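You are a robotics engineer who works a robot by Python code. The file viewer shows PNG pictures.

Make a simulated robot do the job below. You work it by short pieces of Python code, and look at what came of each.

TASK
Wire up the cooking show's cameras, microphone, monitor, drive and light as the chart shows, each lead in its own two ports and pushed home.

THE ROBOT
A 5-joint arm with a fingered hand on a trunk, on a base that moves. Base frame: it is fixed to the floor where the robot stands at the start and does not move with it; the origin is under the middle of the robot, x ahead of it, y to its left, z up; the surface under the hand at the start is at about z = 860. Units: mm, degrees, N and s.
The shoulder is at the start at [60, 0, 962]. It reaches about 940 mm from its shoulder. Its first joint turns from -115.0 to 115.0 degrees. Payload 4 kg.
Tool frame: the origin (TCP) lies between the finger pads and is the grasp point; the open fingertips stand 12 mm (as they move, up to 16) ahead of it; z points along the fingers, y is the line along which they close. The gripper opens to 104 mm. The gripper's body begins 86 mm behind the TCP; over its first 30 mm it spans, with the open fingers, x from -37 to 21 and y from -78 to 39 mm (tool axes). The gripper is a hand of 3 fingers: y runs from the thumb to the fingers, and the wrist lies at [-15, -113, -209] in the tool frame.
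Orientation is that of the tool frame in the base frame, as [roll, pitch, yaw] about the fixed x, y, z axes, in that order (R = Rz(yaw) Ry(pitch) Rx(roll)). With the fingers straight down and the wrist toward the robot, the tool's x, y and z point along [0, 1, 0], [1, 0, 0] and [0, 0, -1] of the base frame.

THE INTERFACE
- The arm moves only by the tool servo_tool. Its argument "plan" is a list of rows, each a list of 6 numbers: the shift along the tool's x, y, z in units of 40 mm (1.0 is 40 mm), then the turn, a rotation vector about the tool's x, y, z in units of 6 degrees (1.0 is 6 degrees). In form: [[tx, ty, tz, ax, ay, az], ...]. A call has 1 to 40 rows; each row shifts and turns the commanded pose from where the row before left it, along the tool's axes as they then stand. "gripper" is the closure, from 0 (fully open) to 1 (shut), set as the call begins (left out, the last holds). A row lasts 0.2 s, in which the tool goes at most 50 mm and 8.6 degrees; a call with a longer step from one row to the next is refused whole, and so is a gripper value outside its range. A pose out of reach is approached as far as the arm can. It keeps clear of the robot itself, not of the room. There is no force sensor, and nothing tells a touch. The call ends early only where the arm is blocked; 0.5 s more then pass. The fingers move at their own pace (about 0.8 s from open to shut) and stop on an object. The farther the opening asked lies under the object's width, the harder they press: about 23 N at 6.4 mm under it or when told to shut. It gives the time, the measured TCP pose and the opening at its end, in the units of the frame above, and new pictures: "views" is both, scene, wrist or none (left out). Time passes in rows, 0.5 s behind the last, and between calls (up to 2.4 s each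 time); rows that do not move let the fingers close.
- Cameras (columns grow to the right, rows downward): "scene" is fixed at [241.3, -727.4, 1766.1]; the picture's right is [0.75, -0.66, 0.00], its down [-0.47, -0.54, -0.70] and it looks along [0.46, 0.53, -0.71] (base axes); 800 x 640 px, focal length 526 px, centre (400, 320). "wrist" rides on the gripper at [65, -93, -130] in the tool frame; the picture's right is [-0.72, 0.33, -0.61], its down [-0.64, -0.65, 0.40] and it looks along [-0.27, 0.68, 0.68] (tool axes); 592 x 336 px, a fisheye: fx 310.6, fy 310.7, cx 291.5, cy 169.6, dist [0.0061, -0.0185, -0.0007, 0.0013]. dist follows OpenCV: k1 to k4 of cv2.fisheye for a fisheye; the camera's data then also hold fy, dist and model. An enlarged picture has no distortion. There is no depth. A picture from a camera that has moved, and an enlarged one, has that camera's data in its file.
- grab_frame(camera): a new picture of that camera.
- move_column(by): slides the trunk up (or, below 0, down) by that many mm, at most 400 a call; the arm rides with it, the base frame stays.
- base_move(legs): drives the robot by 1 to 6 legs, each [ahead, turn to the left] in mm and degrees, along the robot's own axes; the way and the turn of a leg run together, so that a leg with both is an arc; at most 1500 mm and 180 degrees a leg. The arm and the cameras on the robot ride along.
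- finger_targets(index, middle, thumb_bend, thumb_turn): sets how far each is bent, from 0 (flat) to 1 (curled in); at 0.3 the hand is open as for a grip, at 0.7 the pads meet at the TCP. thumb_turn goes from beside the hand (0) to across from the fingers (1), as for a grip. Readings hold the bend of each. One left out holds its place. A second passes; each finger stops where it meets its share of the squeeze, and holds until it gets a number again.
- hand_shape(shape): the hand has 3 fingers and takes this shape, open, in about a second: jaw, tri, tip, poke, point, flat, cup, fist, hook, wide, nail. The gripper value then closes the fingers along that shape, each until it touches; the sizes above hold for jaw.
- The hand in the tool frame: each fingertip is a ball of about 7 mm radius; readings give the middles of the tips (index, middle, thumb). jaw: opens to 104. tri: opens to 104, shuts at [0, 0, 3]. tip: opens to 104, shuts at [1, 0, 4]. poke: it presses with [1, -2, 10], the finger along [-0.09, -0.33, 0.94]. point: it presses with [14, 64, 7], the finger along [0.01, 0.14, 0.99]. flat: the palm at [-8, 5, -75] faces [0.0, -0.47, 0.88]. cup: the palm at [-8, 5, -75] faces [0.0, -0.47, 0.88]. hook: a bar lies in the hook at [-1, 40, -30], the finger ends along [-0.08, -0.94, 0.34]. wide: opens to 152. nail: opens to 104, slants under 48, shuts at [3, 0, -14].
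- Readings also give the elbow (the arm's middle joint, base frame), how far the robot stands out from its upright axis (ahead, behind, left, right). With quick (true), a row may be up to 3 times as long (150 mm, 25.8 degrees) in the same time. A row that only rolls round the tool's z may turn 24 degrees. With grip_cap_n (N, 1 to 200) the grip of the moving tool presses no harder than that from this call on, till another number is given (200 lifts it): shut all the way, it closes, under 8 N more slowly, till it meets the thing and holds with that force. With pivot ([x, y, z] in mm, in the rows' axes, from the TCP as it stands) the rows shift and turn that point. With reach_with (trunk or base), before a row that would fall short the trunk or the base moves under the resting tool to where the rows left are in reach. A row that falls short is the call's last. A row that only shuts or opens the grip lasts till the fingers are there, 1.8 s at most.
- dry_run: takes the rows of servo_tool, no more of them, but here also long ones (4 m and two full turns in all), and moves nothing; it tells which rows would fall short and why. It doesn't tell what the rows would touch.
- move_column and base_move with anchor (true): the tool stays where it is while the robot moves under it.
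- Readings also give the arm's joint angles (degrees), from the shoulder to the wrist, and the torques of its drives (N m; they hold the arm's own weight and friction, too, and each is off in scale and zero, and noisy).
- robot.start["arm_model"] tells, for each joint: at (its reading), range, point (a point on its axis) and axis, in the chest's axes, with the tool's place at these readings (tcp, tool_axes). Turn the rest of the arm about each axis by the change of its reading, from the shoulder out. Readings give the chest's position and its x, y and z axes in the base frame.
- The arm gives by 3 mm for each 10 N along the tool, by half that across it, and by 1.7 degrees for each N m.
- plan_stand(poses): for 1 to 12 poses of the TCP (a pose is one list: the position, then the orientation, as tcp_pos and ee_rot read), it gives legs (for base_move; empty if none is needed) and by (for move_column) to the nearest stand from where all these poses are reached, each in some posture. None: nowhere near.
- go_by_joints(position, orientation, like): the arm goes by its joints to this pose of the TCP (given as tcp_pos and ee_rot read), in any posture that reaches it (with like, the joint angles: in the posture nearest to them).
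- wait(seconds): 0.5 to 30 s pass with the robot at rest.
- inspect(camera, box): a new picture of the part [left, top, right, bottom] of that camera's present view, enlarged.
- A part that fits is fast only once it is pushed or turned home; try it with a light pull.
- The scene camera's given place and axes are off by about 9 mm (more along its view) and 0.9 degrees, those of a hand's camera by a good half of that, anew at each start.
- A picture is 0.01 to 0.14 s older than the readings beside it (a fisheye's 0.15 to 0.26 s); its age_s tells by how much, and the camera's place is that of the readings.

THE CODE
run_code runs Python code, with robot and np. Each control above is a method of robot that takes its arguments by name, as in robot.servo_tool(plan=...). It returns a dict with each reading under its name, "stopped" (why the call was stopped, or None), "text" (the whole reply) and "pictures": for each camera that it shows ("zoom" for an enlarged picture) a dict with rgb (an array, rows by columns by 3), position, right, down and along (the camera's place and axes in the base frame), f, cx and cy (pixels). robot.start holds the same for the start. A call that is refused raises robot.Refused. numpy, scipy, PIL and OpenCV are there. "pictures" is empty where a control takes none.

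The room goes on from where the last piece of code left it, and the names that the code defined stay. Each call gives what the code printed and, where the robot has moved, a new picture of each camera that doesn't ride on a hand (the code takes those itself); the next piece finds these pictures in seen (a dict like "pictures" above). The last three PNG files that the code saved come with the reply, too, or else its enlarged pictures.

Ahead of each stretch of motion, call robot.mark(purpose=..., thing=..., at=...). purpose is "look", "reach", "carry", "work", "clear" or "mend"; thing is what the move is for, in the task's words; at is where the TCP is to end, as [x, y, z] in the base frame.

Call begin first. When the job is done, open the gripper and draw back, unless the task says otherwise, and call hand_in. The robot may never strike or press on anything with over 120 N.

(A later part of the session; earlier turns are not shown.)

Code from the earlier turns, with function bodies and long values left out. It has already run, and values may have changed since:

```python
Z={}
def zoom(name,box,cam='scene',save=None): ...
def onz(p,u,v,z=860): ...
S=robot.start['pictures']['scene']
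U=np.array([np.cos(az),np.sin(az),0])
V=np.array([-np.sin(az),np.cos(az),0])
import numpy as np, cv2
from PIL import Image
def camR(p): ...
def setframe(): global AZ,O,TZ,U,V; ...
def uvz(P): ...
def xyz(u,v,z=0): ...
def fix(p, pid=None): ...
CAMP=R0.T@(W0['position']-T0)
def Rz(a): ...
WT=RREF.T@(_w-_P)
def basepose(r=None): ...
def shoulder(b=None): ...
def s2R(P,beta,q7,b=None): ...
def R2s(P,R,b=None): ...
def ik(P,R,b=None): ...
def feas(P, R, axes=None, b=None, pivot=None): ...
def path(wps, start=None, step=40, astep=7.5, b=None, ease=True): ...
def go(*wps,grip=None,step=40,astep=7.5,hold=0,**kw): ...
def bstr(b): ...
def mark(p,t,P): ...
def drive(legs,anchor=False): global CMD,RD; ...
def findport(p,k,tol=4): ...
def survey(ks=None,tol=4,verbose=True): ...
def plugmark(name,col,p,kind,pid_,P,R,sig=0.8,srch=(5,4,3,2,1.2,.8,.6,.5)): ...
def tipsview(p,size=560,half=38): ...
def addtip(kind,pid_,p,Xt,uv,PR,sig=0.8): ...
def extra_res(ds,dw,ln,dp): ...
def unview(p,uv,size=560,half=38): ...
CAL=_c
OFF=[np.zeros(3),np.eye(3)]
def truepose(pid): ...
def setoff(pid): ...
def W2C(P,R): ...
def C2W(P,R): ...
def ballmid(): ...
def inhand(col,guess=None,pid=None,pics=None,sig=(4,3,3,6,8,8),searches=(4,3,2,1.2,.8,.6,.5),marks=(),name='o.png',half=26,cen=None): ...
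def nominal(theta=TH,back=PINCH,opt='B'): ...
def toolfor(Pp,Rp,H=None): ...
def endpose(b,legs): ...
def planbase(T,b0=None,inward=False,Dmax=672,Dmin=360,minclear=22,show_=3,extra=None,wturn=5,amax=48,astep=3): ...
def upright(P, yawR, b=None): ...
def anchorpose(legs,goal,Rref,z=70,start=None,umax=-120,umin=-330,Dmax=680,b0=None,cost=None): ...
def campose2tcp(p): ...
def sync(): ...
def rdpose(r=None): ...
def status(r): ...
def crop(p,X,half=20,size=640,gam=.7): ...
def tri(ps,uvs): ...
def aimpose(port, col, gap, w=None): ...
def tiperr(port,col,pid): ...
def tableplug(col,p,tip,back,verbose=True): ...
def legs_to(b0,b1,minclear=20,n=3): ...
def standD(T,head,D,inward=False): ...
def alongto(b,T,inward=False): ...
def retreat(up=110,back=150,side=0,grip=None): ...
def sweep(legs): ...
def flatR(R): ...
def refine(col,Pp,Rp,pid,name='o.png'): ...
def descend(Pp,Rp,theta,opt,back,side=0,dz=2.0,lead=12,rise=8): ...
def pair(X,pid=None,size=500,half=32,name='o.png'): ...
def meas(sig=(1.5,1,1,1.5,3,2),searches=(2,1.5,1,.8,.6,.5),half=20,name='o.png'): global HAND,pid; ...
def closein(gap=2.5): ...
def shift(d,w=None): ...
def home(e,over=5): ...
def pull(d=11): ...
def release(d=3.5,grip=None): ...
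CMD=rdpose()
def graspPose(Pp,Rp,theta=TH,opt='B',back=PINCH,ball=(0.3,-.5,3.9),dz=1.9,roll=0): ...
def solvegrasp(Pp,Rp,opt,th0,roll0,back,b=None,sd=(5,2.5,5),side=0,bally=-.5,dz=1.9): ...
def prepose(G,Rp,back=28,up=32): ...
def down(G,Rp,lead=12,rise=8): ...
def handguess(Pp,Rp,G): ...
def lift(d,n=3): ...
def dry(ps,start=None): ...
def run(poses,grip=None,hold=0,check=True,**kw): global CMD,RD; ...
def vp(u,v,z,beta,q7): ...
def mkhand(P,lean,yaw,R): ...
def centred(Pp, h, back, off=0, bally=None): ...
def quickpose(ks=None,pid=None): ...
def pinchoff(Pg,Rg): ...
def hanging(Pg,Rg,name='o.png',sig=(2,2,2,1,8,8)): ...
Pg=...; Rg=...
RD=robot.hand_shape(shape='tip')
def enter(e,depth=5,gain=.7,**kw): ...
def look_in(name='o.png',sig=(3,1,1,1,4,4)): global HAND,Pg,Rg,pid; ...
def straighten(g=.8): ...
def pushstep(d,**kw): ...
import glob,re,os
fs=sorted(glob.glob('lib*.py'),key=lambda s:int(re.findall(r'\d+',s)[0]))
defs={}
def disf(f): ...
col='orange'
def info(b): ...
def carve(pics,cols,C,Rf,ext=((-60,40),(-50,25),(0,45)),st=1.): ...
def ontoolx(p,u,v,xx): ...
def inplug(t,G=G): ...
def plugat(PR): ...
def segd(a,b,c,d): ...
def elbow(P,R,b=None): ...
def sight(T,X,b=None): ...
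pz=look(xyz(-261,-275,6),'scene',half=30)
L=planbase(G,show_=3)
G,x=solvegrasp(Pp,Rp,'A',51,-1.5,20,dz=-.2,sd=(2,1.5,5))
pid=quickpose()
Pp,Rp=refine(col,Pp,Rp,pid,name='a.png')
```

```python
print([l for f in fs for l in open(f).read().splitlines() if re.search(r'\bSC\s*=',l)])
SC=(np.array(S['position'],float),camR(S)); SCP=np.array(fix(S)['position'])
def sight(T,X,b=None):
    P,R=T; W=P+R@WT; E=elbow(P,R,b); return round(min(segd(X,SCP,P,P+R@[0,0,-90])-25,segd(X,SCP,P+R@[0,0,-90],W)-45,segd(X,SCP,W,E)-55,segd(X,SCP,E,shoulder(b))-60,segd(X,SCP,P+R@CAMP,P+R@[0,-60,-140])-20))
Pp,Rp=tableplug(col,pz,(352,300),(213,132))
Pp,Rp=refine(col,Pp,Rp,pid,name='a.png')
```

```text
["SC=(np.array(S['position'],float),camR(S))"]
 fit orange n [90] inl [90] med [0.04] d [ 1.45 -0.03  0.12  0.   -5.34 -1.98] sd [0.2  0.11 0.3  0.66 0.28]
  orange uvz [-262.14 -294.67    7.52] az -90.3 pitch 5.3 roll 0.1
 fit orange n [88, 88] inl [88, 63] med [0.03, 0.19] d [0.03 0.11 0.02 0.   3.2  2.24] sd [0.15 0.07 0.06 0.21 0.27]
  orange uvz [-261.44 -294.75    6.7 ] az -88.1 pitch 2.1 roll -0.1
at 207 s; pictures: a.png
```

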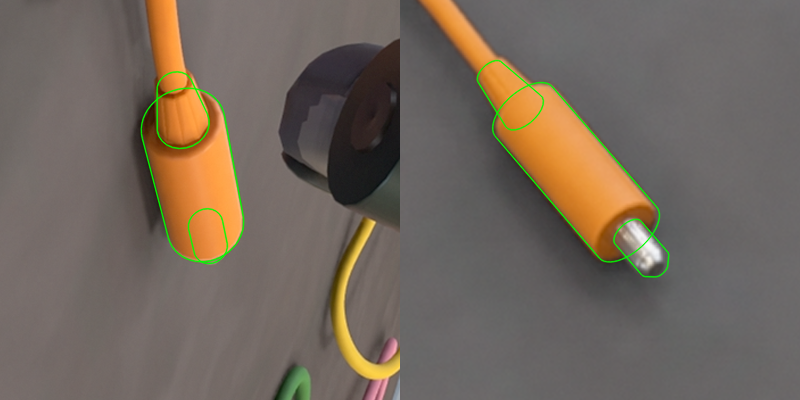

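```python
G,x=solvegrasp(Pp,Rp,'A',51,-1.5,19,dz=-.2,sd=(1.5,1,5))
mark('reach','orange lead, first plug',G[0])
run(path([prepose(G,Rp,10,9),G],step=14),hold=2)
pid=quickpose(); print(RD['joint torques'],np.round(RD['fingertips'],1)); pinchoff(Pp,Rp)
run([],grip=1,hold=3,grip_cap_n=10)
pid=quickpose(); print(RD['joint torques'],np.round(RD['fingertips'],1),RD['bend'])
Pp,Rp=refine(col,Pp,Rp,pid,name='a.png'); pinchoff(Pp,Rp)
Pt,Rt=truepose(pid)
for t in RD['fingertips']: print(uvz(Pt+Rt@np.array(t)))
```

```text
grasp lean 51.1 roll -1.5 yaw -2.8 {'ok': True, 'q': array([-40.02,  42.44, 109.59, -32.92, -62.96]), 'D': 461, 'beta': np.float64(60.9), 'eps': np.float64(0.0)} cam z 34
t 209.3 tcp uvz [-264.85 -274.01    8.79] err [-0.58  0.25  4.16] [-0.21 -0.03  0.01] late [ 0.86 -0.06 -0.04] w 23.5 
 pose 65 3 ports, dp [ 1.05  0.12 -0.12  0.05  0.01  0.06] max res 0.3
[0.94, -12.14, 1.24, -2.41, 0.06, -0.11, -0.05] [[  0.1  17.8   3.8]
 [ -8.5  -3.3 -47.5]
 [ -0.9 -18.2   2.1]]
 tips (back, y, above axis) [[17.3, 15.1, 0.2], [19.7, -20.9, 2.1]]
t 210.4 tcp uvz [-264.56 -275.47    9.2 ] err [-0.29 -1.21  4.57] [-0.44 -0.23 -0.04] late [ 0.12 -0.76 -0.13] w 4.6 
 pose 66 3 ports, dp [ 1.57  1.35  0.06  0.12 -0.01  0.15] max res 0.4
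[0.91, -10.87, 1.13, -2.05, 0.07, 0.22, 0.0] [[  0.4  12.2   5. ]
 [ -9.   -3.5 -48.4]
 [ -1.5 -11.    4.1]] [0.64, 0.93, 0.68, 1.0]
 fit orange n [38, 72] inl [30, 48] med [0.12, 0.18] d [ 0.69 -0.83 -0.23  0.   -1.55 -5.03] sd [0.17 0.09 0.18 0.92 0.58]
  orange uvz [-263.56 -295.44    6.9 ] az -93.1 pitch 3.7 roll 0.2
 tips (back, y, above axis) [[18.4, 12.3, 0.1], [16.9, -10.9, 2.1]]
[-250.98 -277.75    6.19]
[-267.28 -241.6    46.36]
[-274.23 -277.87    7.57]
at 210 s; pictures: scene, a.png
```

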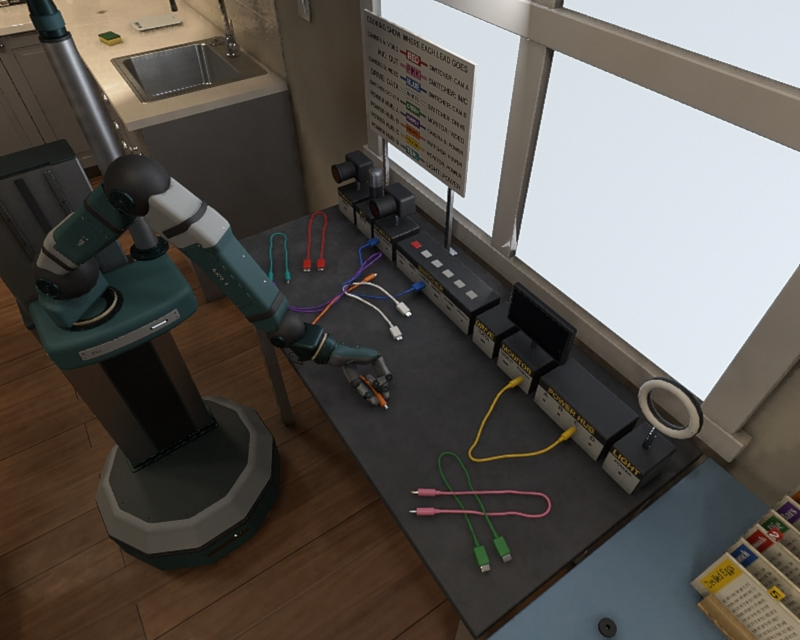

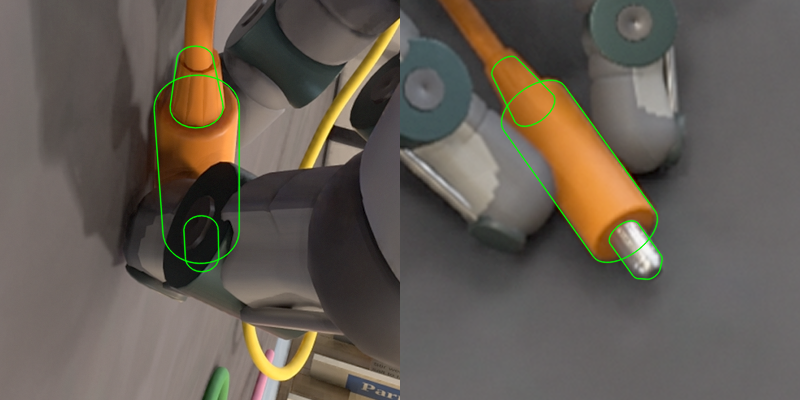

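```python
HAND=(Rt.T@(Pp-Pt),Rt.T@Rp); port='sw_power'
mark('carry','orange lead, first plug to switcher power',CAL['L'][port]-35*U)
bb,q7,_,_=R2s(*CMD); P1=CMD[0]+[0,0,34]
run([feas(CMD[0]+[0,0,2.5],CMD[1])]+path([(P1,s2R(P1,bb,q7))],start=feas(CMD[0]+[0,0,2.5],CMD[1]),step=9),grip=1,hold=1)
pid=quickpose(); HAND=inhand(col,pid=pid,name='a.png'); Pt,Rt=truepose(pid); pinchoff(Pt+Rt@HAND[0],Rt@HAND[1]); print(RD['joint torques'],np.round(RD['fingertips'],1))
T=toolfor(CAL['L'][port]-12*U,Rz(AZ))
for d in (350,400,450,500):
    b1=endpose(basepose(),[(d,0)]); T_=feas(*T,axes=[U,.03*V,[0,0,.03]],b=b1,pivot=HAND[0]); print(d,bstr(b1),ik(*T_,b1),plugat(T_))
```

```text
t 212.0 tcp uvz [-264.55 -274.15   39.67] err [-0.28  0.1   1.04] [-0.05 -0.03  0.01] late [ 1.29 -1.09 -1.56] w 5.7 
 pose 67 3 ports, dp [ 0.26  1.44  0.62  0.02 -0.05  0.08] max res 0.3
 fit orange n [47, 68] inl [47, 50] med [0.1, 0.16] d [-0.9  -0.45 -0.65  0.    1.74  1.55] sd [0.19 0.09 0.09 0.52 0.5 ]
 plug uvz [-264.86 -293.37   36.66] az -91.6 pitch 1.6 roll -0.0
 in hand [-10.15  -0.13  18.39] lean 130.5 yaw -0.6 roll 1.5
 tips (back, y, above axis) [[17.2, 10.6, 0.5], [16.4, -10.9, 2.7]]
[-0.17, -13.75, 1.26, -3.82, 0.07, -0.58, -0.1] [[  0.6  10.5   5.1]
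 [ -8.1  -2.4 -55.9]
 [ -1.5 -11.    4.1]]
350 u -675 v -78 head -86.4 z 1076 {'ok': True, 'q': array([ -83.41,   37.19,  102.77,    3.07, -129.31]), 'D': 492, 'beta': np.float64(37.0), 'eps': np.float64(0.0)} uvz [ -12.03 -211.48   31.33] az -0.0 pitch 0.0 roll -53.3
400 u -672 v -128 head -86.4 z 1076 {'ok': True, 'q': array([ -87.95,   36.46,  103.61,    2.99, -123.63]), 'D': 488, 'beta': np.float64(36.9), 'eps': np.float64(0.0)} uvz [ -12.03 -211.48   31.33] az -0.0 pitch 0.0 roll -49.9
450 u -669 v -178 head -86.4 z 1076 {'ok': True, 'q': array([ -92.51,   36.17,  103.74,    2.91, -117.93]), 'D': 487, 'beta': np.float64(37.2), 'eps': np.float64(0.0)} uvz [ -12.03 -211.48   31.33] az -0.0 pitch 0.0 roll -46.4
500 u -666 v -228 head -86.4 z 1076 {'ok': True, 'q': array([ -97.01,   36.33,  103.17,    2.81, -112.26]), 'D': 490, 'beta': np.float64(37.7), 'eps': np.float64(-0.0)} uvz [ -12.03 -211.48   31.33] az -0.0 pitch 0.0 roll -42.9
at 213 s; pictures: scene, a.png
```

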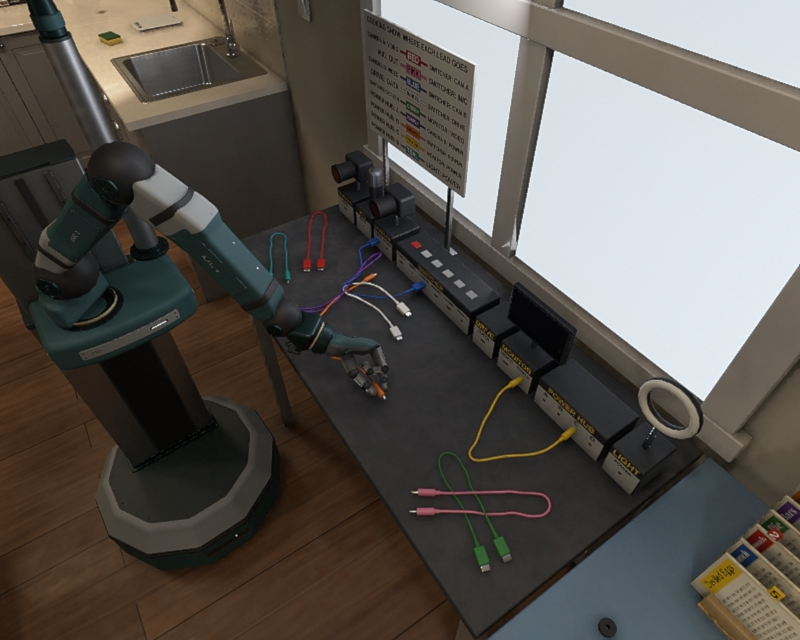

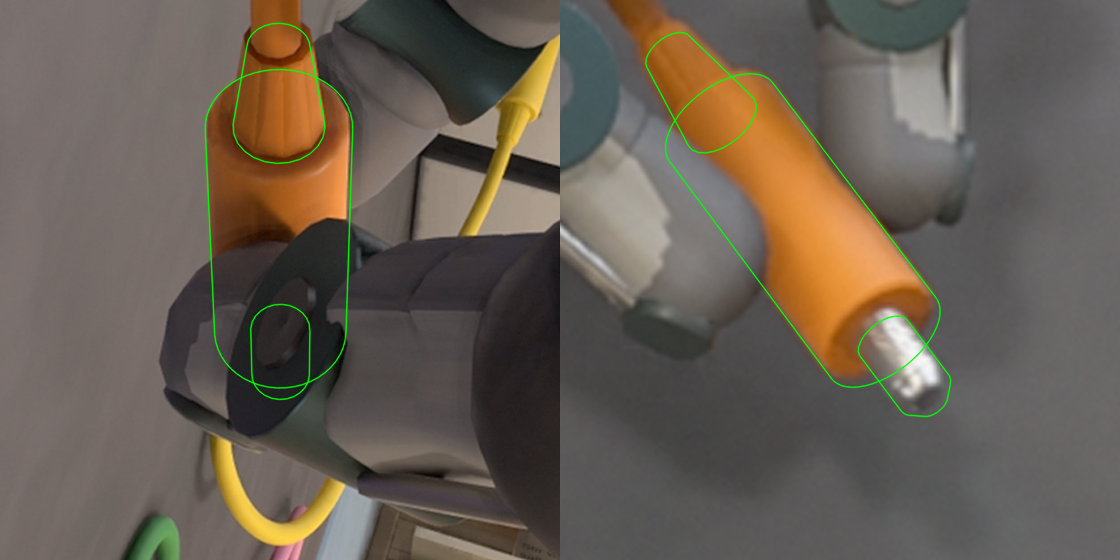

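```python
drive([(200,0)]); OFF[0]*=0;OFF[1]=np.eye(3)
zoom('k',[255,235,425,371]); Image.fromarray(Z['k']['rgb']).resize((1200,960),Image.LANCZOS).save('k.png')
pid=quickpose(); HAND=inhand(col,pid=pid,name='a.png'); Pt,Rt=truepose(pid); pinchoff(Pt+Rt@HAND[0],Rt@HAND[1]); print(RD['joint torques'])
```

```text
t 214.2 planned u -685 v 71 head -86.4 z 1076 | got u -684 v 73 head -86.1 z 1075 | clear 41 tcp [-249.43 -470.52   41.7 ] 
 pose 68 3 ports, dp [ 0.49  0.15 -0.56  0.09  0.02  0.04] max res 0.3
 fit orange n [47, 66] inl [45, 52] med [0.07, 0.16] d [-0.42 -0.11  0.09  0.   -0.53 -0.66] sd [0.18 0.08 0.08 0.52 0.49]
 plug uvz [-249.56 -490.55   37.73] az -92.1 pitch 2.2 roll -0.1
 in hand [-10.05  -0.4   17.91] lean 131.1 yaw -1.3 roll 1.5
 tips (back, y, above axis) [[16.9, 10.9, 0.4], [17.6, -11.4, 2.6]]
[0.82, -13.79, 1.21, -3.7, 0.07, -0.71, -0.13]
at 215 s; pictures: scene, k.png, a.png
```

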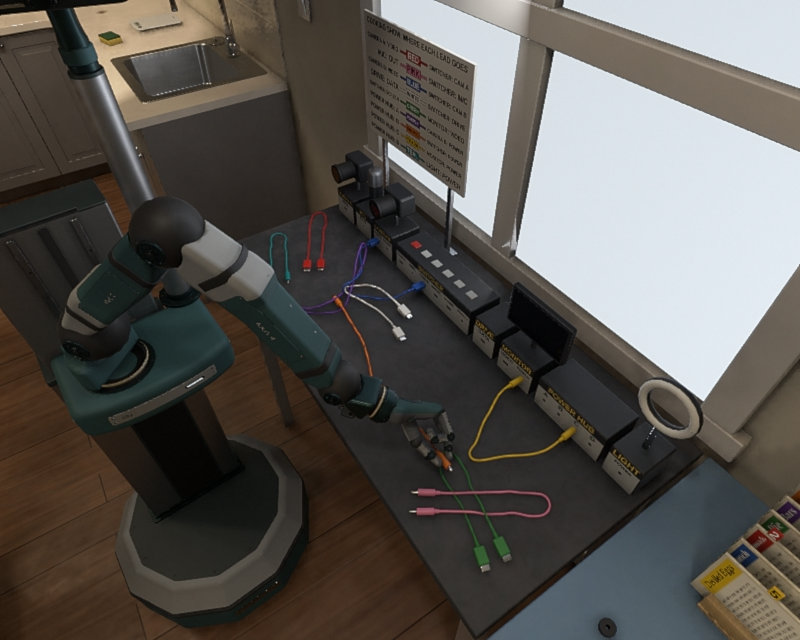

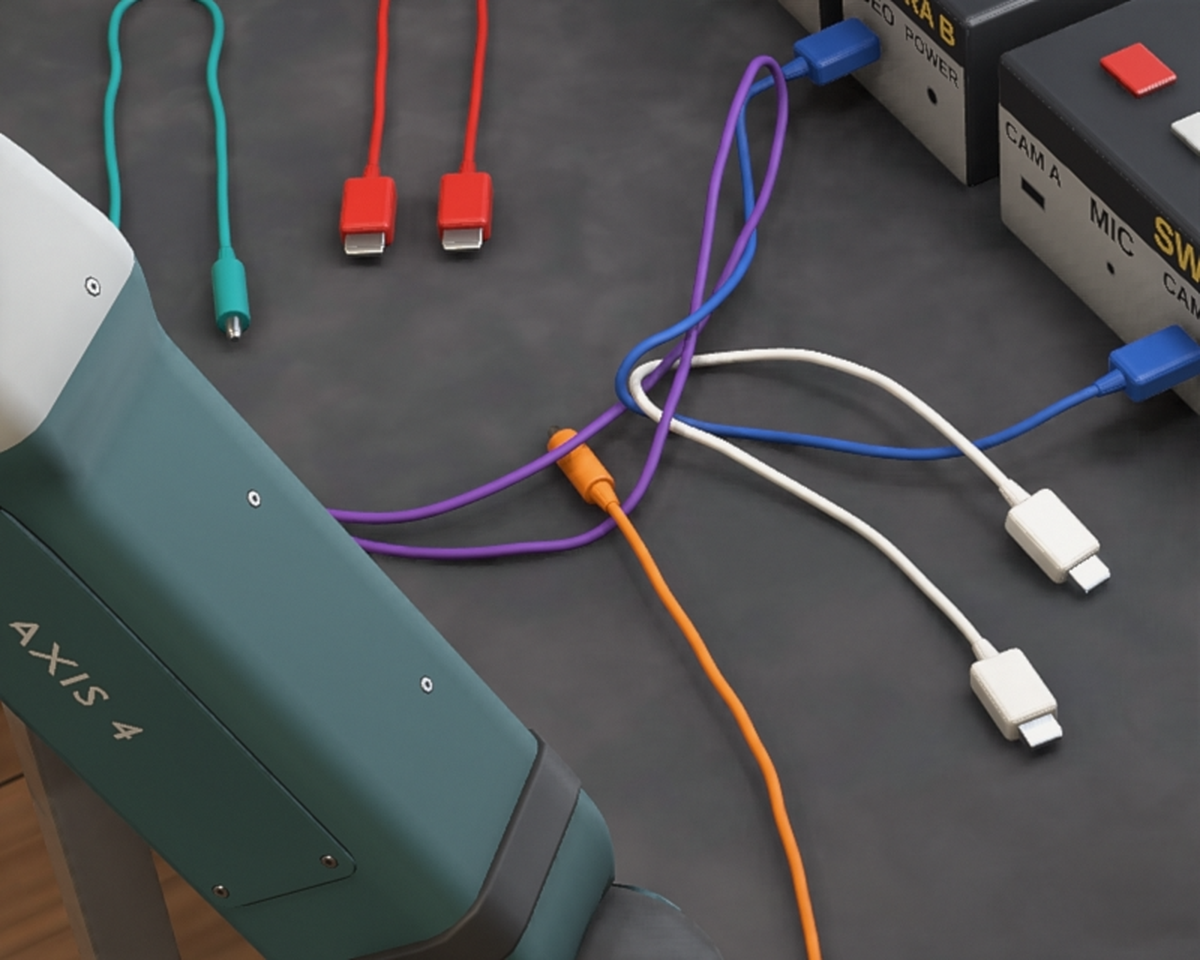

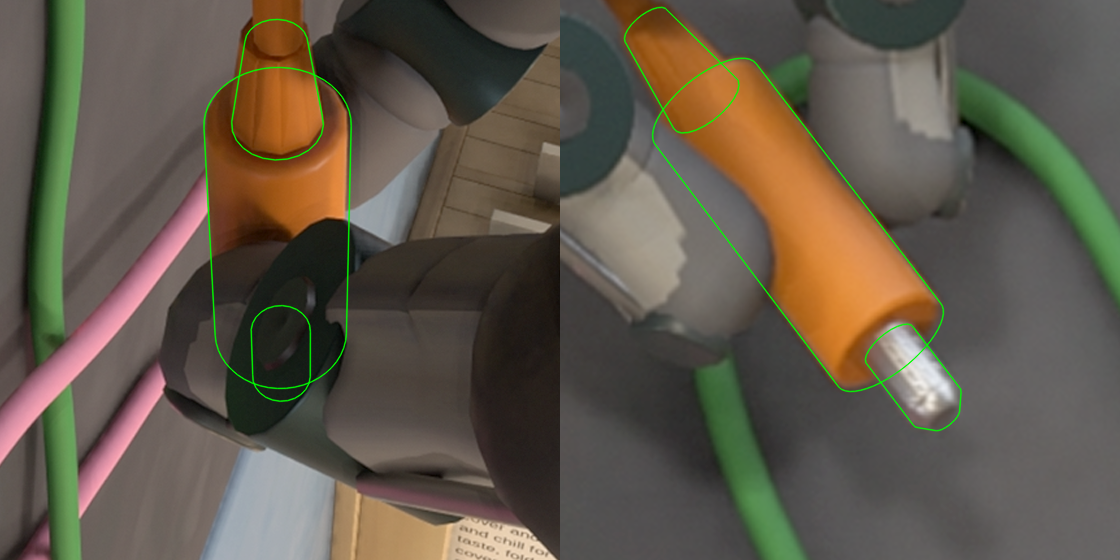

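```python
drive([(130,0)]); OFF[0]*=0;OFF[1]=np.eye(3)
zoom('k',[255,235,455,395]); Image.fromarray(Z['k']['rgb']).resize((1200,960),Image.LANCZOS).save('k.png')
pid=quickpose(); HAND=inhand(col,pid=pid,name='a.png'); Pt,Rt=truepose(pid); pinchoff(Pt+Rt@HAND[0],Rt@HAND[1]); print(RD['joint torques'])
T=toolfor(CAL['L'][port]-(20+9)*U,Rz(AZ)); T_=feas(*T,axes=[U,.03*V,[0,0,.03]],pivot=HAND[0]); print(ik(*T_),plugat(T_),R2s(*CMD))
```

```text
t 216.1 planned u -675 v -57 head -86.1 z 1075 | got u -675 v -55 head -86.1 z 1076 | clear 126 tcp [-241.08 -596.89   40.32] 
 pose 69 2 ports, dp [ 0.39  0.2   0.41  0.04 -0.03  0.02] max res 0.3
 fit orange n [40, 65] inl [29, 60] med [0.2, 0.09] d [-0.86  0.2   0.02  0.    0.06 -0.42] sd [0.14 0.07 0.08 0.57 0.46]
 plug uvz [-241.17 -616.02   37.29] az -92.4 pitch 2.1 roll -0.0
 in hand [-9.49 -0.3  17.27] lean 131.0 yaw -1.7 roll 1.5
 tips (back, y, above axis) [[16.1, 10.8, 0.4], [16.7, -11.5, 2.6]]
[-0.36, -13.67, 1.42, -4.02, 0.06, -0.65, -0.1]
{'ok': True, 'q': array([ -80.89,   35.67,  105.46,    2.92, -132.45]), 'D': 480, 'beta': np.float64(36.0), 'eps': np.float64(-0.0)} uvz [ -29.03 -211.48   31.33] az -0.0 pitch 0.0 roll -55.1 (np.float64(60.99094736732175), np.float64(-63.008843064828014), np.float64(0.011048605575452505), np.float64(-54.6629094142889))
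at 216 s; pictures: scene, k.png, a.png
```

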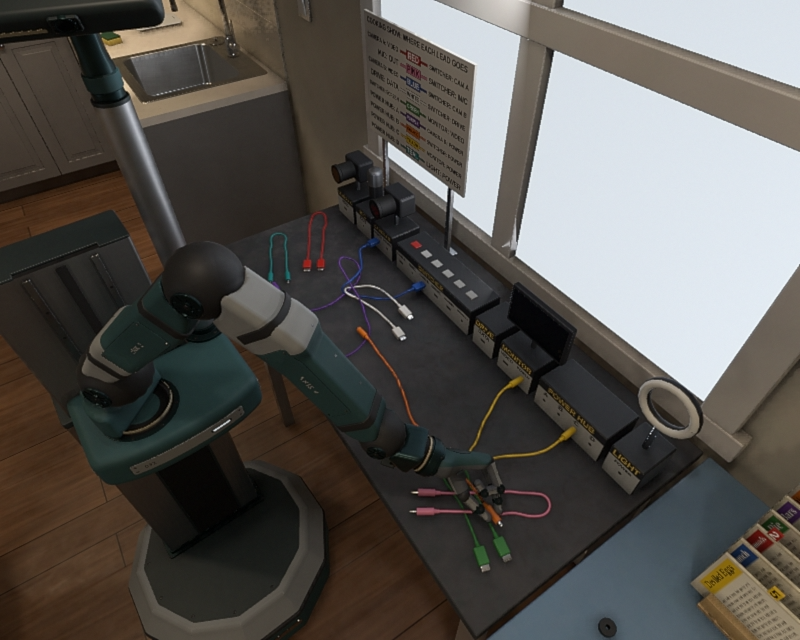

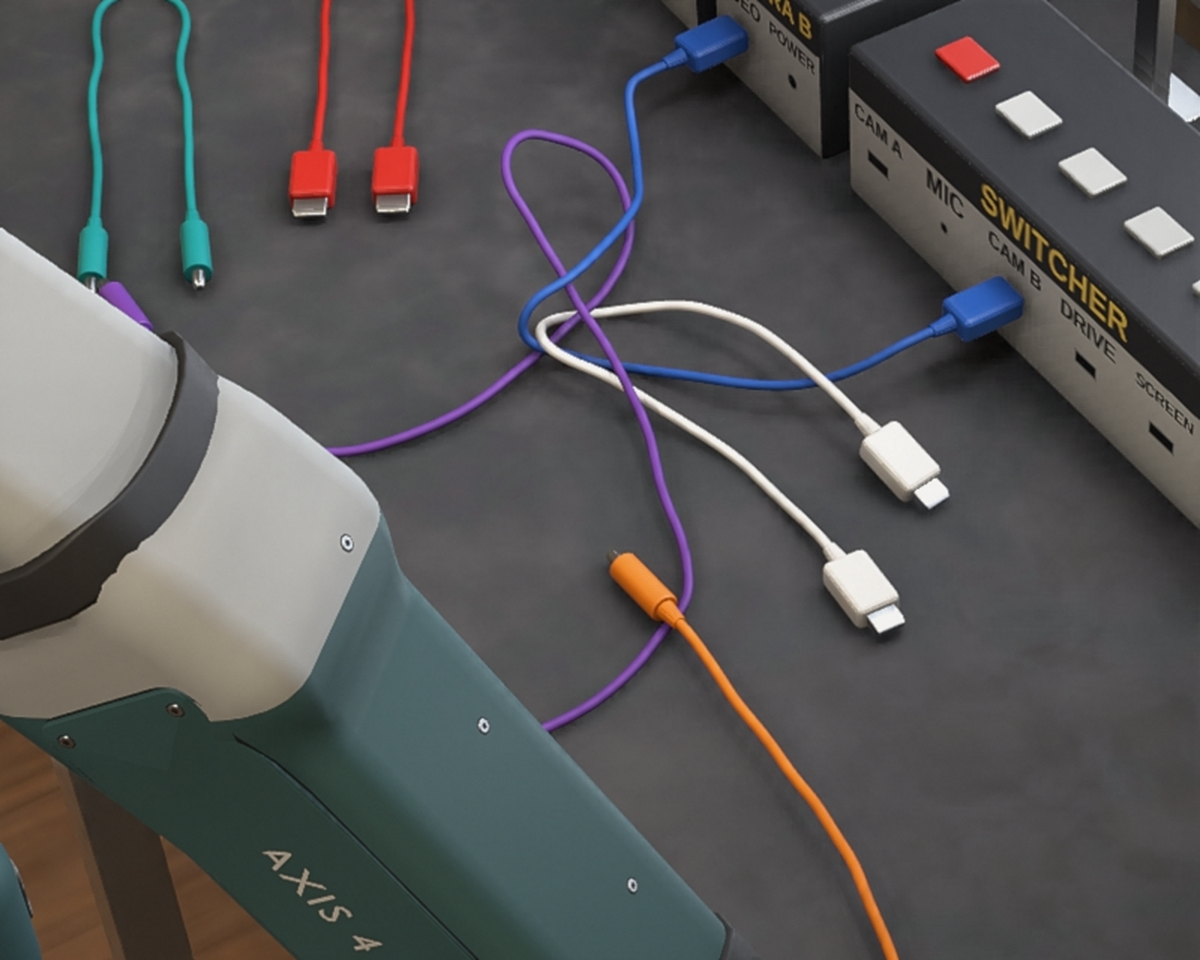

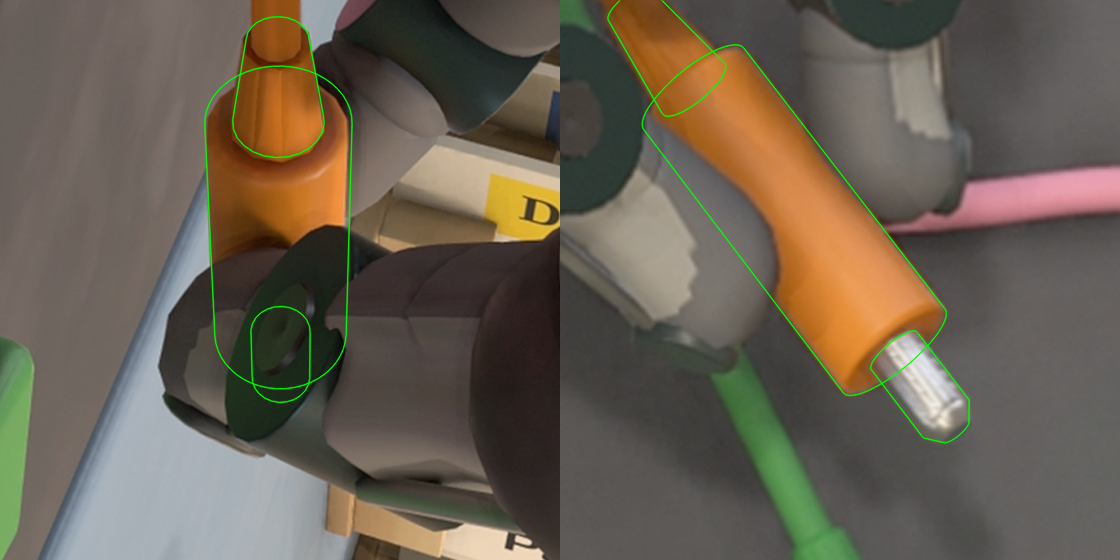

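```python
T=toolfor(CAL['L'][port]-(14+9)*U+[0,0,1.5],Rz(AZ)); T_=feas(*T,axes=[U,.03*V,[0,0,.03]],pivot=HAND[0])
ps=path([vp(-160,-500,80,48,-85),vp(-85,-290,72,38,-120),(T_[0]-14*U+[0,0,8],T_[1]),T_],step=26,astep=6)
print(len(ps))
for q in ps[::4]: print(plugat(q),int(uvz(q[0]+q[1]@CAMP)[2]))
run(ps,hold=2)
e=meas(sig=(2,1.5,1.5,2,5,5),searches=(3,2,1.5,1,.8,.6,.5),half=28,name='a.png'); Pt,Rt=truepose(pid); pinchoff(Pt+Rt@HAND[0],Rt@HAND[1])
```

```text
20
uvz [-233.63 -607.56   40.61] az -90.3 pitch 2.6 roll -2.1 75
uvz [-171.04 -538.23   69.3 ] az -71.8 pitch 3.9 roll -17.8 125
uvz [-125.12 -448.94   75.23] az -51.2 pitch 4.6 roll -30.6 146
uvz [ -87.23 -351.82   71.79] az -29.7 pitch 3.7 roll -41.9 156
uvz [ -51.4  -253.32   54.67] az -8.6 pitch 1.2 roll -51.6 153
t 221.0 tcp uvz [ -44.19 -207.76   36.49] err [-1.9   0.51  0.96] [ 0.12  0.22 -0.14] late [-1.69  0.44  0.35] w 4.9 
 pose 70 3 ports, dp [ 1.43 -0.51 -0.26 -0.1   0.02  0.01] max res 0.2
 fit orange n [47, 65] inl [47, 56] med [0.08, 0.11] d [ 1.44  0.49 -0.61  0.    0.28  3.44] sd [0.21 0.23 0.07 0.31 0.83]
 plug uvz [ -22.05 -211.07   31.92] az 1.6 pitch -3.2 roll -54.8
 in hand [-9.9   1.03 18.83] lean 130.6 yaw 1.8 roll 1.5
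 torques [-0.8, -14.0, 1.25, -3.9, 0.06, -0.36, -0.15]
 TIP-PORT [-13.04   0.66   0.09]
 tips (back, y, above axis) [[17.0, 9.5, 1.0], [18.9, -12.8, 3.2]]
at 222 s; pictures: scene, a.png
```

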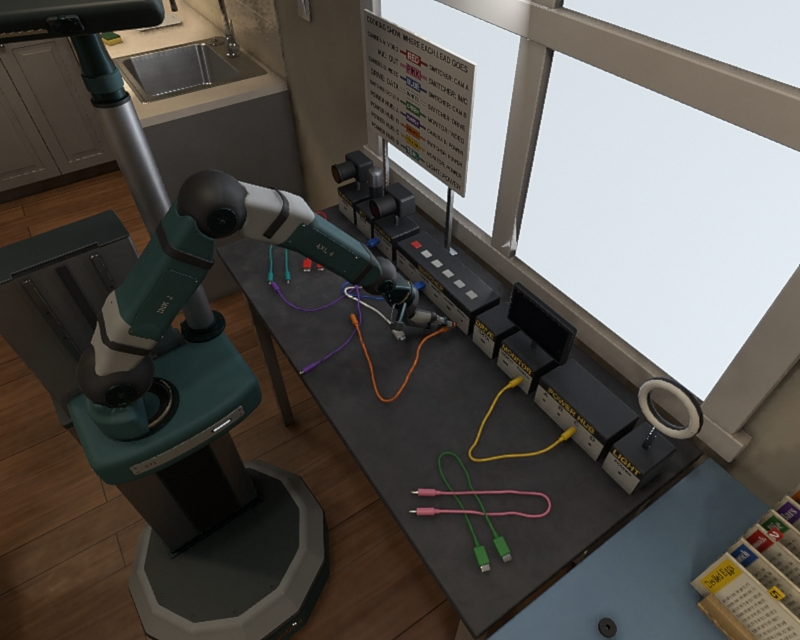

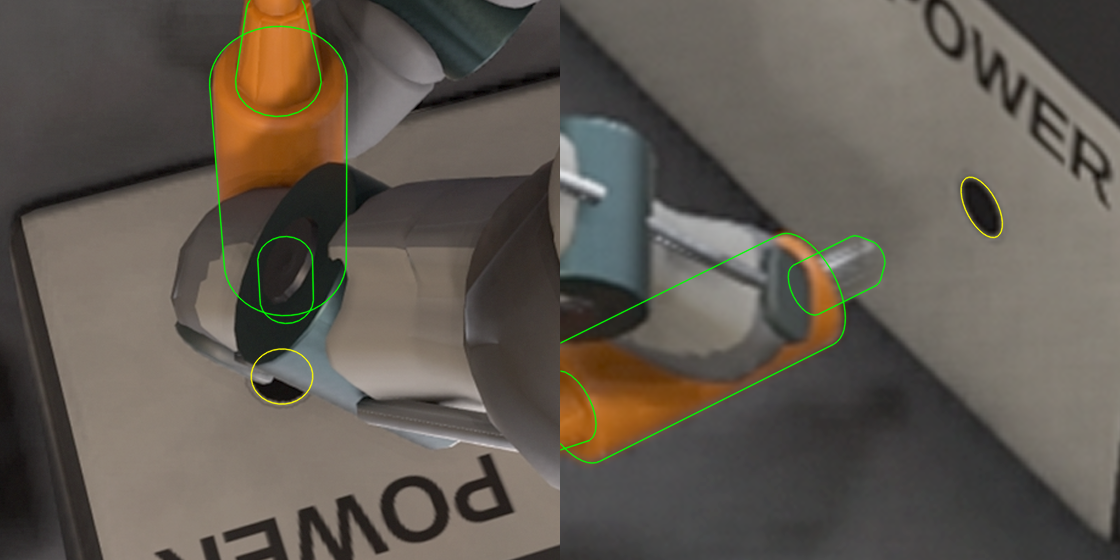

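```python
e=closein(2.5); Pt,Rt=truepose(pid); pinchoff(Pt+Rt@HAND[0],Rt@HAND[1])
```

```text
off [-0.41  0.22  0.7 ] [ 0.05  0.22 -0.13]
 aim uvz [ -11.53 -211.48   31.33] az -0.0 pitch 0.0 roll -54.0 488
t 222.9 tcp uvz [ -33.41 -207.8    33.91] err [-1.53  0.37  0.07] [0.   0.14 0.15] late [-0.91 -2.4   0.27] w 5.1 
 pose 71 3 ports, dp [ 1.79 -0.06  0.   -0.05  0.01 -0.1 ] max res 0.4
 fit orange n [48, 63] inl [47, 40] med [0.13, 0.15] d [-0.9  -0.27  0.15  0.    0.27  1.42] sd [0.27 0.24 0.08 0.34 0.82]
 plug uvz [ -11.76 -210.94   30.7 ] az 0.8 pitch -1.2 roll -54.1
 in hand [-9.37  1.11 18.09] lean 130.3 yaw 3.2 roll 1.6
 torques [-0.47, -14.5, 1.27, -4.03, 0.07, -0.46, -0.15]
 TIP-PORT [-2.74  0.67 -0.82]
 tips (back, y, above axis) [[15.8, 9.4, 0.8], [18.3, -12.9, 3.1]]
at 223 s; pictures: scene, a.png
```

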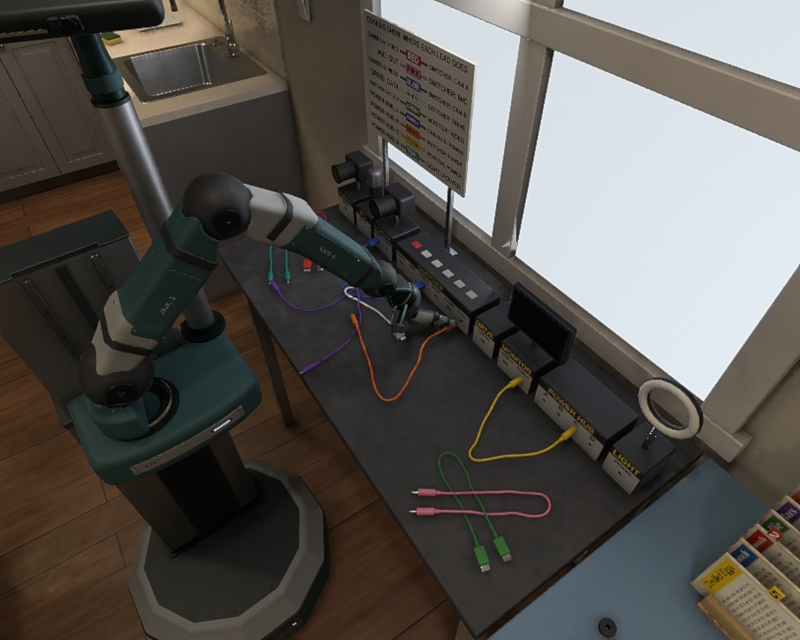

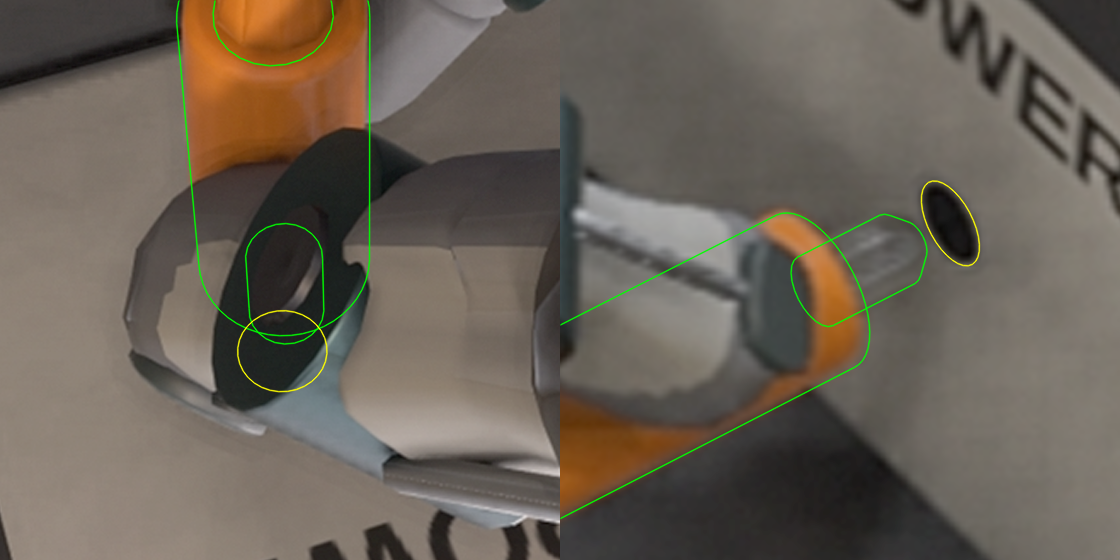

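```python
enter(e,7.5); e=look_in(); print(e)
```

```text
off [0.24 0.58 0.08] [-0.03  0.14  0.06]
 aim uvz [ -10.23 -211.48   31.33] az -0.0 pitch -0.0 roll -53.5 487
 aim uvz [  -1.53 -211.48   31.33] az -0.0 pitch -0.0 roll -53.5 495
t 224.6 tcp uvz [ -25.3  -208.58   33.47] err [-3.64 -0.31 -0.37] [0.12 0.43 0.01] late [-0.36  0.03 -1.47] w 5.2 
 pose 72 4 ports, dp [ 0.89  0.52  0.42 -0.07  0.01 -0.07] max res 0.4
 fit orange n [48, 66] inl [48, 52] med [0.12, 0.14] d [-0.73 -0.32 -0.05  0.   -1.37  0.42] sd [0.23 0.15 0.06 0.29 0.5 ]
uvz [  -5.36 -211.44   31.31] az 1.2 pitch 0.2 roll -53.4 tip [3.66 0.23 0.01]
 tips (back, y, above axis) [[15.9, 9.0, 1.4], [17.1, -11.5, 4.0]]
 torques [-0.4, -15.29, 1.31, -5.78, 0.08, -1.1, -0.23]
[3.66 0.23 0.01]
at 225 s; pictures: scene, o.png
```

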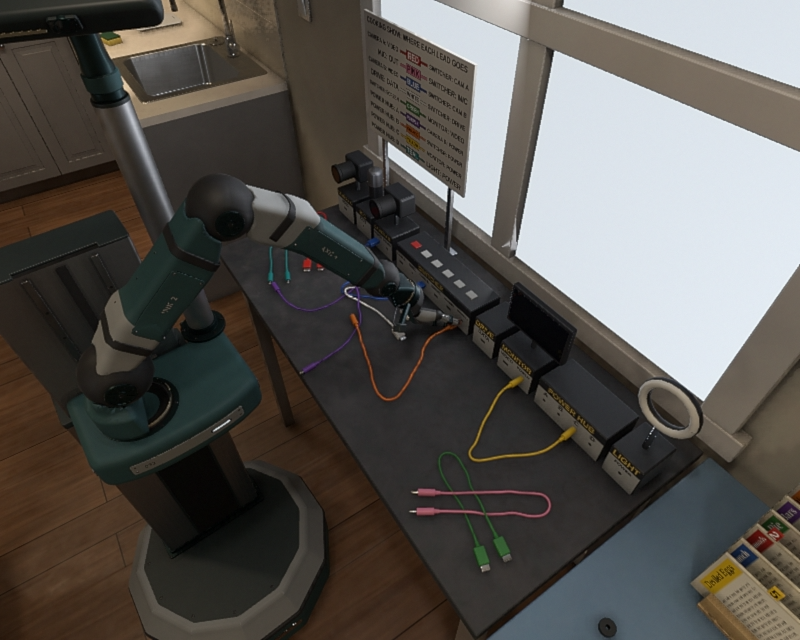

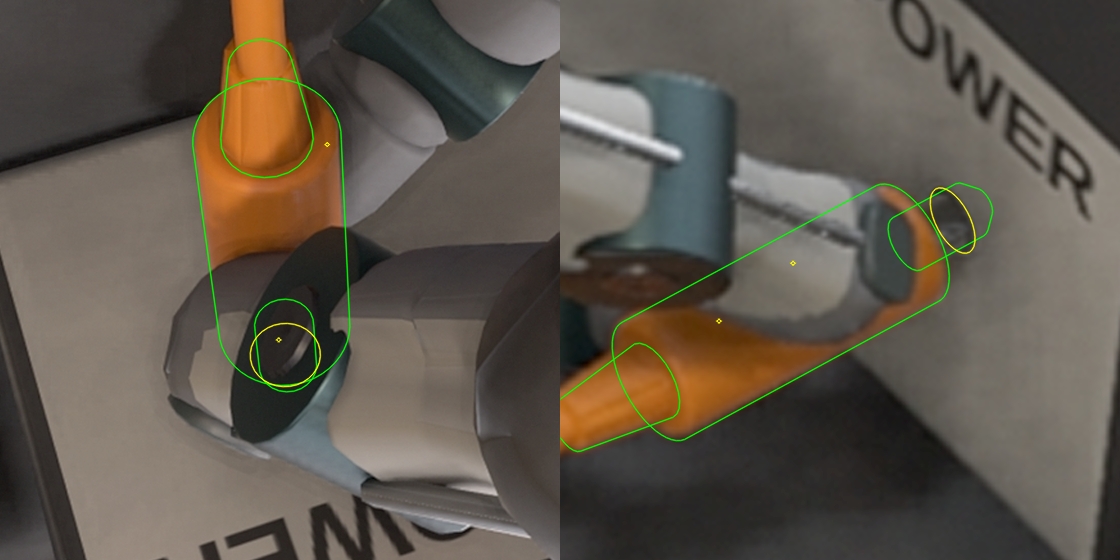

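```python
pushstep(9,hold=1,grip=1,grip_cap_n=14); e=look_in(); print(e)
```

```text
t 226.0 tcp uvz [ -19.88 -208.47   34.07] err [-7.22 -0.64  0.16] [-0.05  0.69 -0.05] late [-0.5  -1.2   0.34] w 5.8 
 pose 73 4 ports, dp [ 0.18  0.75 -0.13  0.07 -0.01 -0.02] max res 0.2
 fit orange n [50, 63] inl [50, 44] med [0.08, 0.15] d [-1.58  0.92 -1.38  0.   -3.42 -3.44] sd [0.31 0.15 0.06 0.36 0.7 ]
uvz [  -2.32 -211.62   30.97] az 1.9 pitch 4.7 roll -53.1 tip [6.67 0.16 0.38]
 tips (back, y, above axis) [[14.7, 9.1, 2.8], [16.0, -10.0, 4.7]]
 torques [-0.5, -15.65, 1.25, -8.33, 0.06, -2.02, -0.4]
[6.67 0.16 0.38]
at 226 s; pictures: scene, o.png
```

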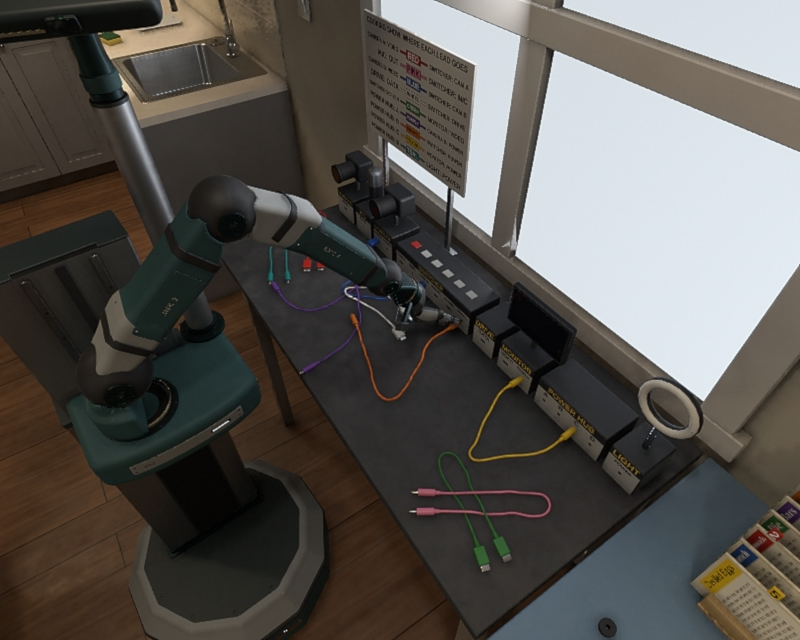

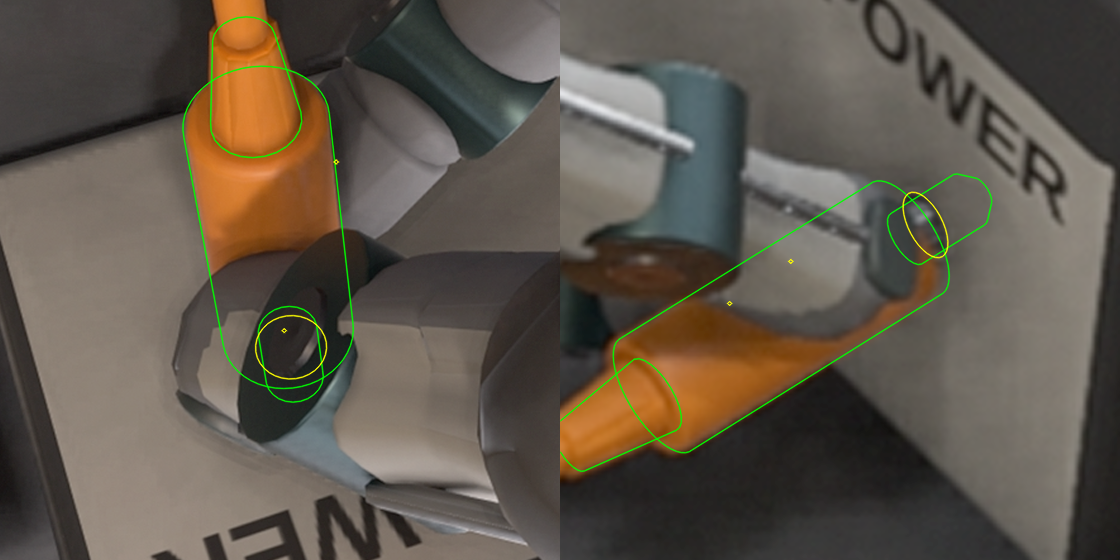

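```python
off0=OFF[0].copy(); OFF[0]=xyz(.3,.5,.2)-xyz(0,0,0)
run([shift(-5*U)],grip=.79,hold=1)
Tc=centred(Pg,Rg[:,0],19,off=0,bally=-.5); go(Tc,step=4,hold=2)
pid=quickpose(); Pg,Rg=hanging(Pg,Rg,name='a.png',sig=(2,1,1,1,4,4)); setoff(pid)
```

```text
t 226.9 tcp uvz [ -18.99 -208.97   33.89] err [-1.33 -1.15 -0.01] [-0.04  0.36 -0.04] late [-1.32 -1.76 -0.24] w 22.1 
t 227.8 tcp uvz [ -25.21 -211.26   29.5 ] err [-0.91 -1.08 -0.87] [ 0.22  0.36 -0.1 ] late [ 0.42 -1.84 -1.13] w 24.1 
 pose 74 4 ports, dp [ 0.45  0.88  1.51 -0.09  0.   -0.03] max res 0.3
 fit orange n [66, 41] inl [59, 32] med [0.1, 0.06] d [-0.76 -0.48  0.12  0.    0.79  1.36] sd [0.23 0.16 0.06 0.28 0.53]
uvz [  -3.09 -211.79   30.95] az 2.1 pitch 3.2 roll -53.2 tip [5.92 0.02 0.12]
 tips (back, y, above axis) [[18.2, 17.4, -0.2], [20.5, -19.4, -0.0]]
off [-0.6  -0.14  0.64] [ 0.19  0.32 -0.13]
at 228 s; pictures: scene, a.png
```

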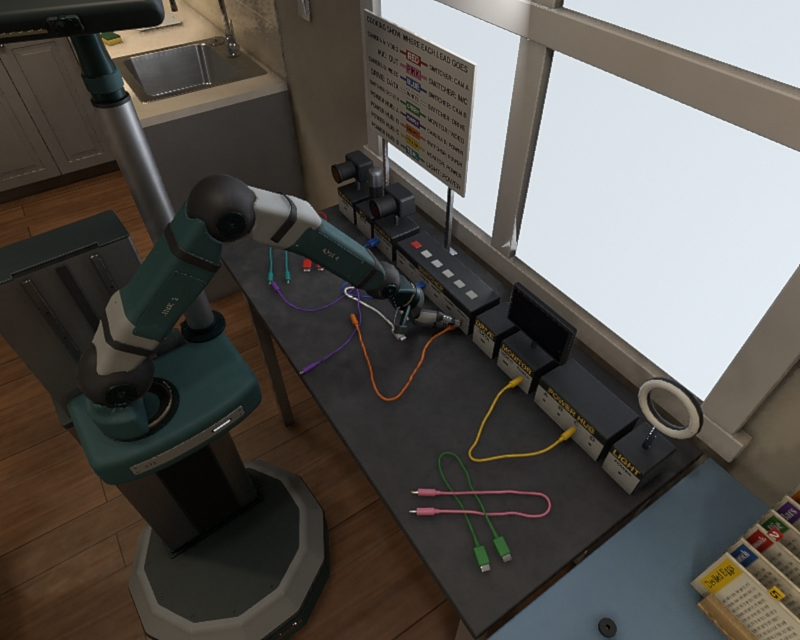

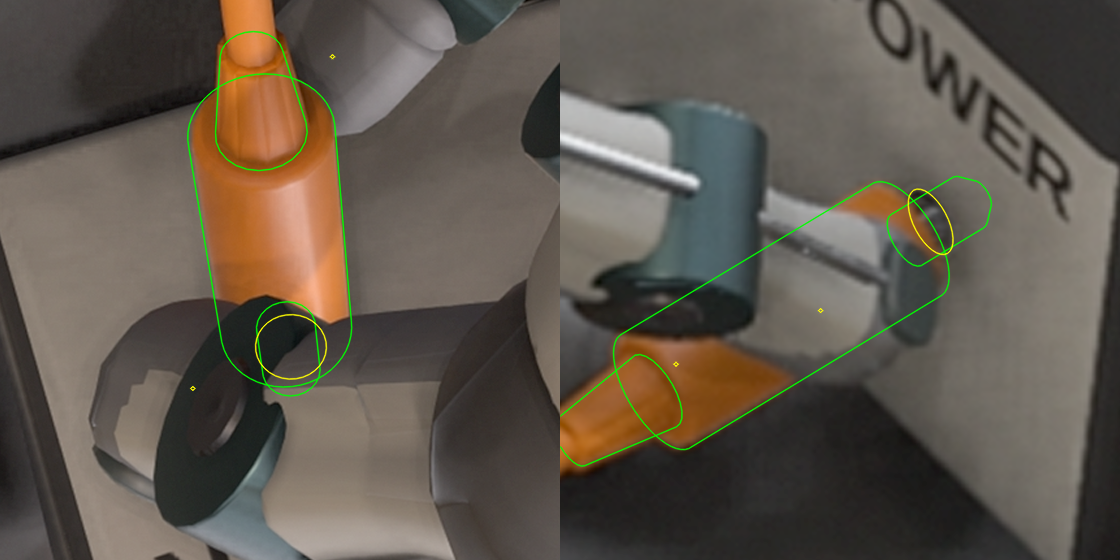

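```python
run([],grip=1,hold=3,grip_cap_n=18)
Pt,Rt=truepose(pid); HAND=(Rt.T@(Pg-Pt),Rt.T@Rg)
pushstep(12,hold=1,grip=1); e=look_in(); print(e)
```

```text
t 229.9 tcp uvz [ -25.11 -211.08   29.07] err [-0.82 -0.9  -1.3 ] [ 0.23  0.41 -0.08] late [ 0.35 -1.89 -1.16] w 9.2 
t 231.7 tcp uvz [ -18.8  -210.61   28.72] err [-6.5  -1.19 -2.81] [ 0.18  0.92 -0.09] late [-1.65 -1.96 -1.62] w 8.2 
 pose 75 4 ports, dp [-0.34  1.78  1.44 -0.03 -0.   -0.01] max res 0.4
 fit orange n [40, 43] inl [39, 21] med [0.09, 0.31] d [-0.22 -0.32 -0.55  0.   -0.74 -3.61] sd [0.26 0.18 0.08 0.38 0.67]
uvz [  -0.28 -211.59   31.11] az 0.5 pitch 6.0 roll -52.6 tip [ 8.7  -0.03  0.72]
 tips (back, y, above axis) [[17.1, 10.4, -0.9], [19.7, -10.5, -0.8]]
 torques [-1.18, -17.13, 1.28, -8.08, 0.06, -2.27, -0.43]
[ 8.7  -0.03  0.72]
at 232 s; pictures: scene, o.png
```

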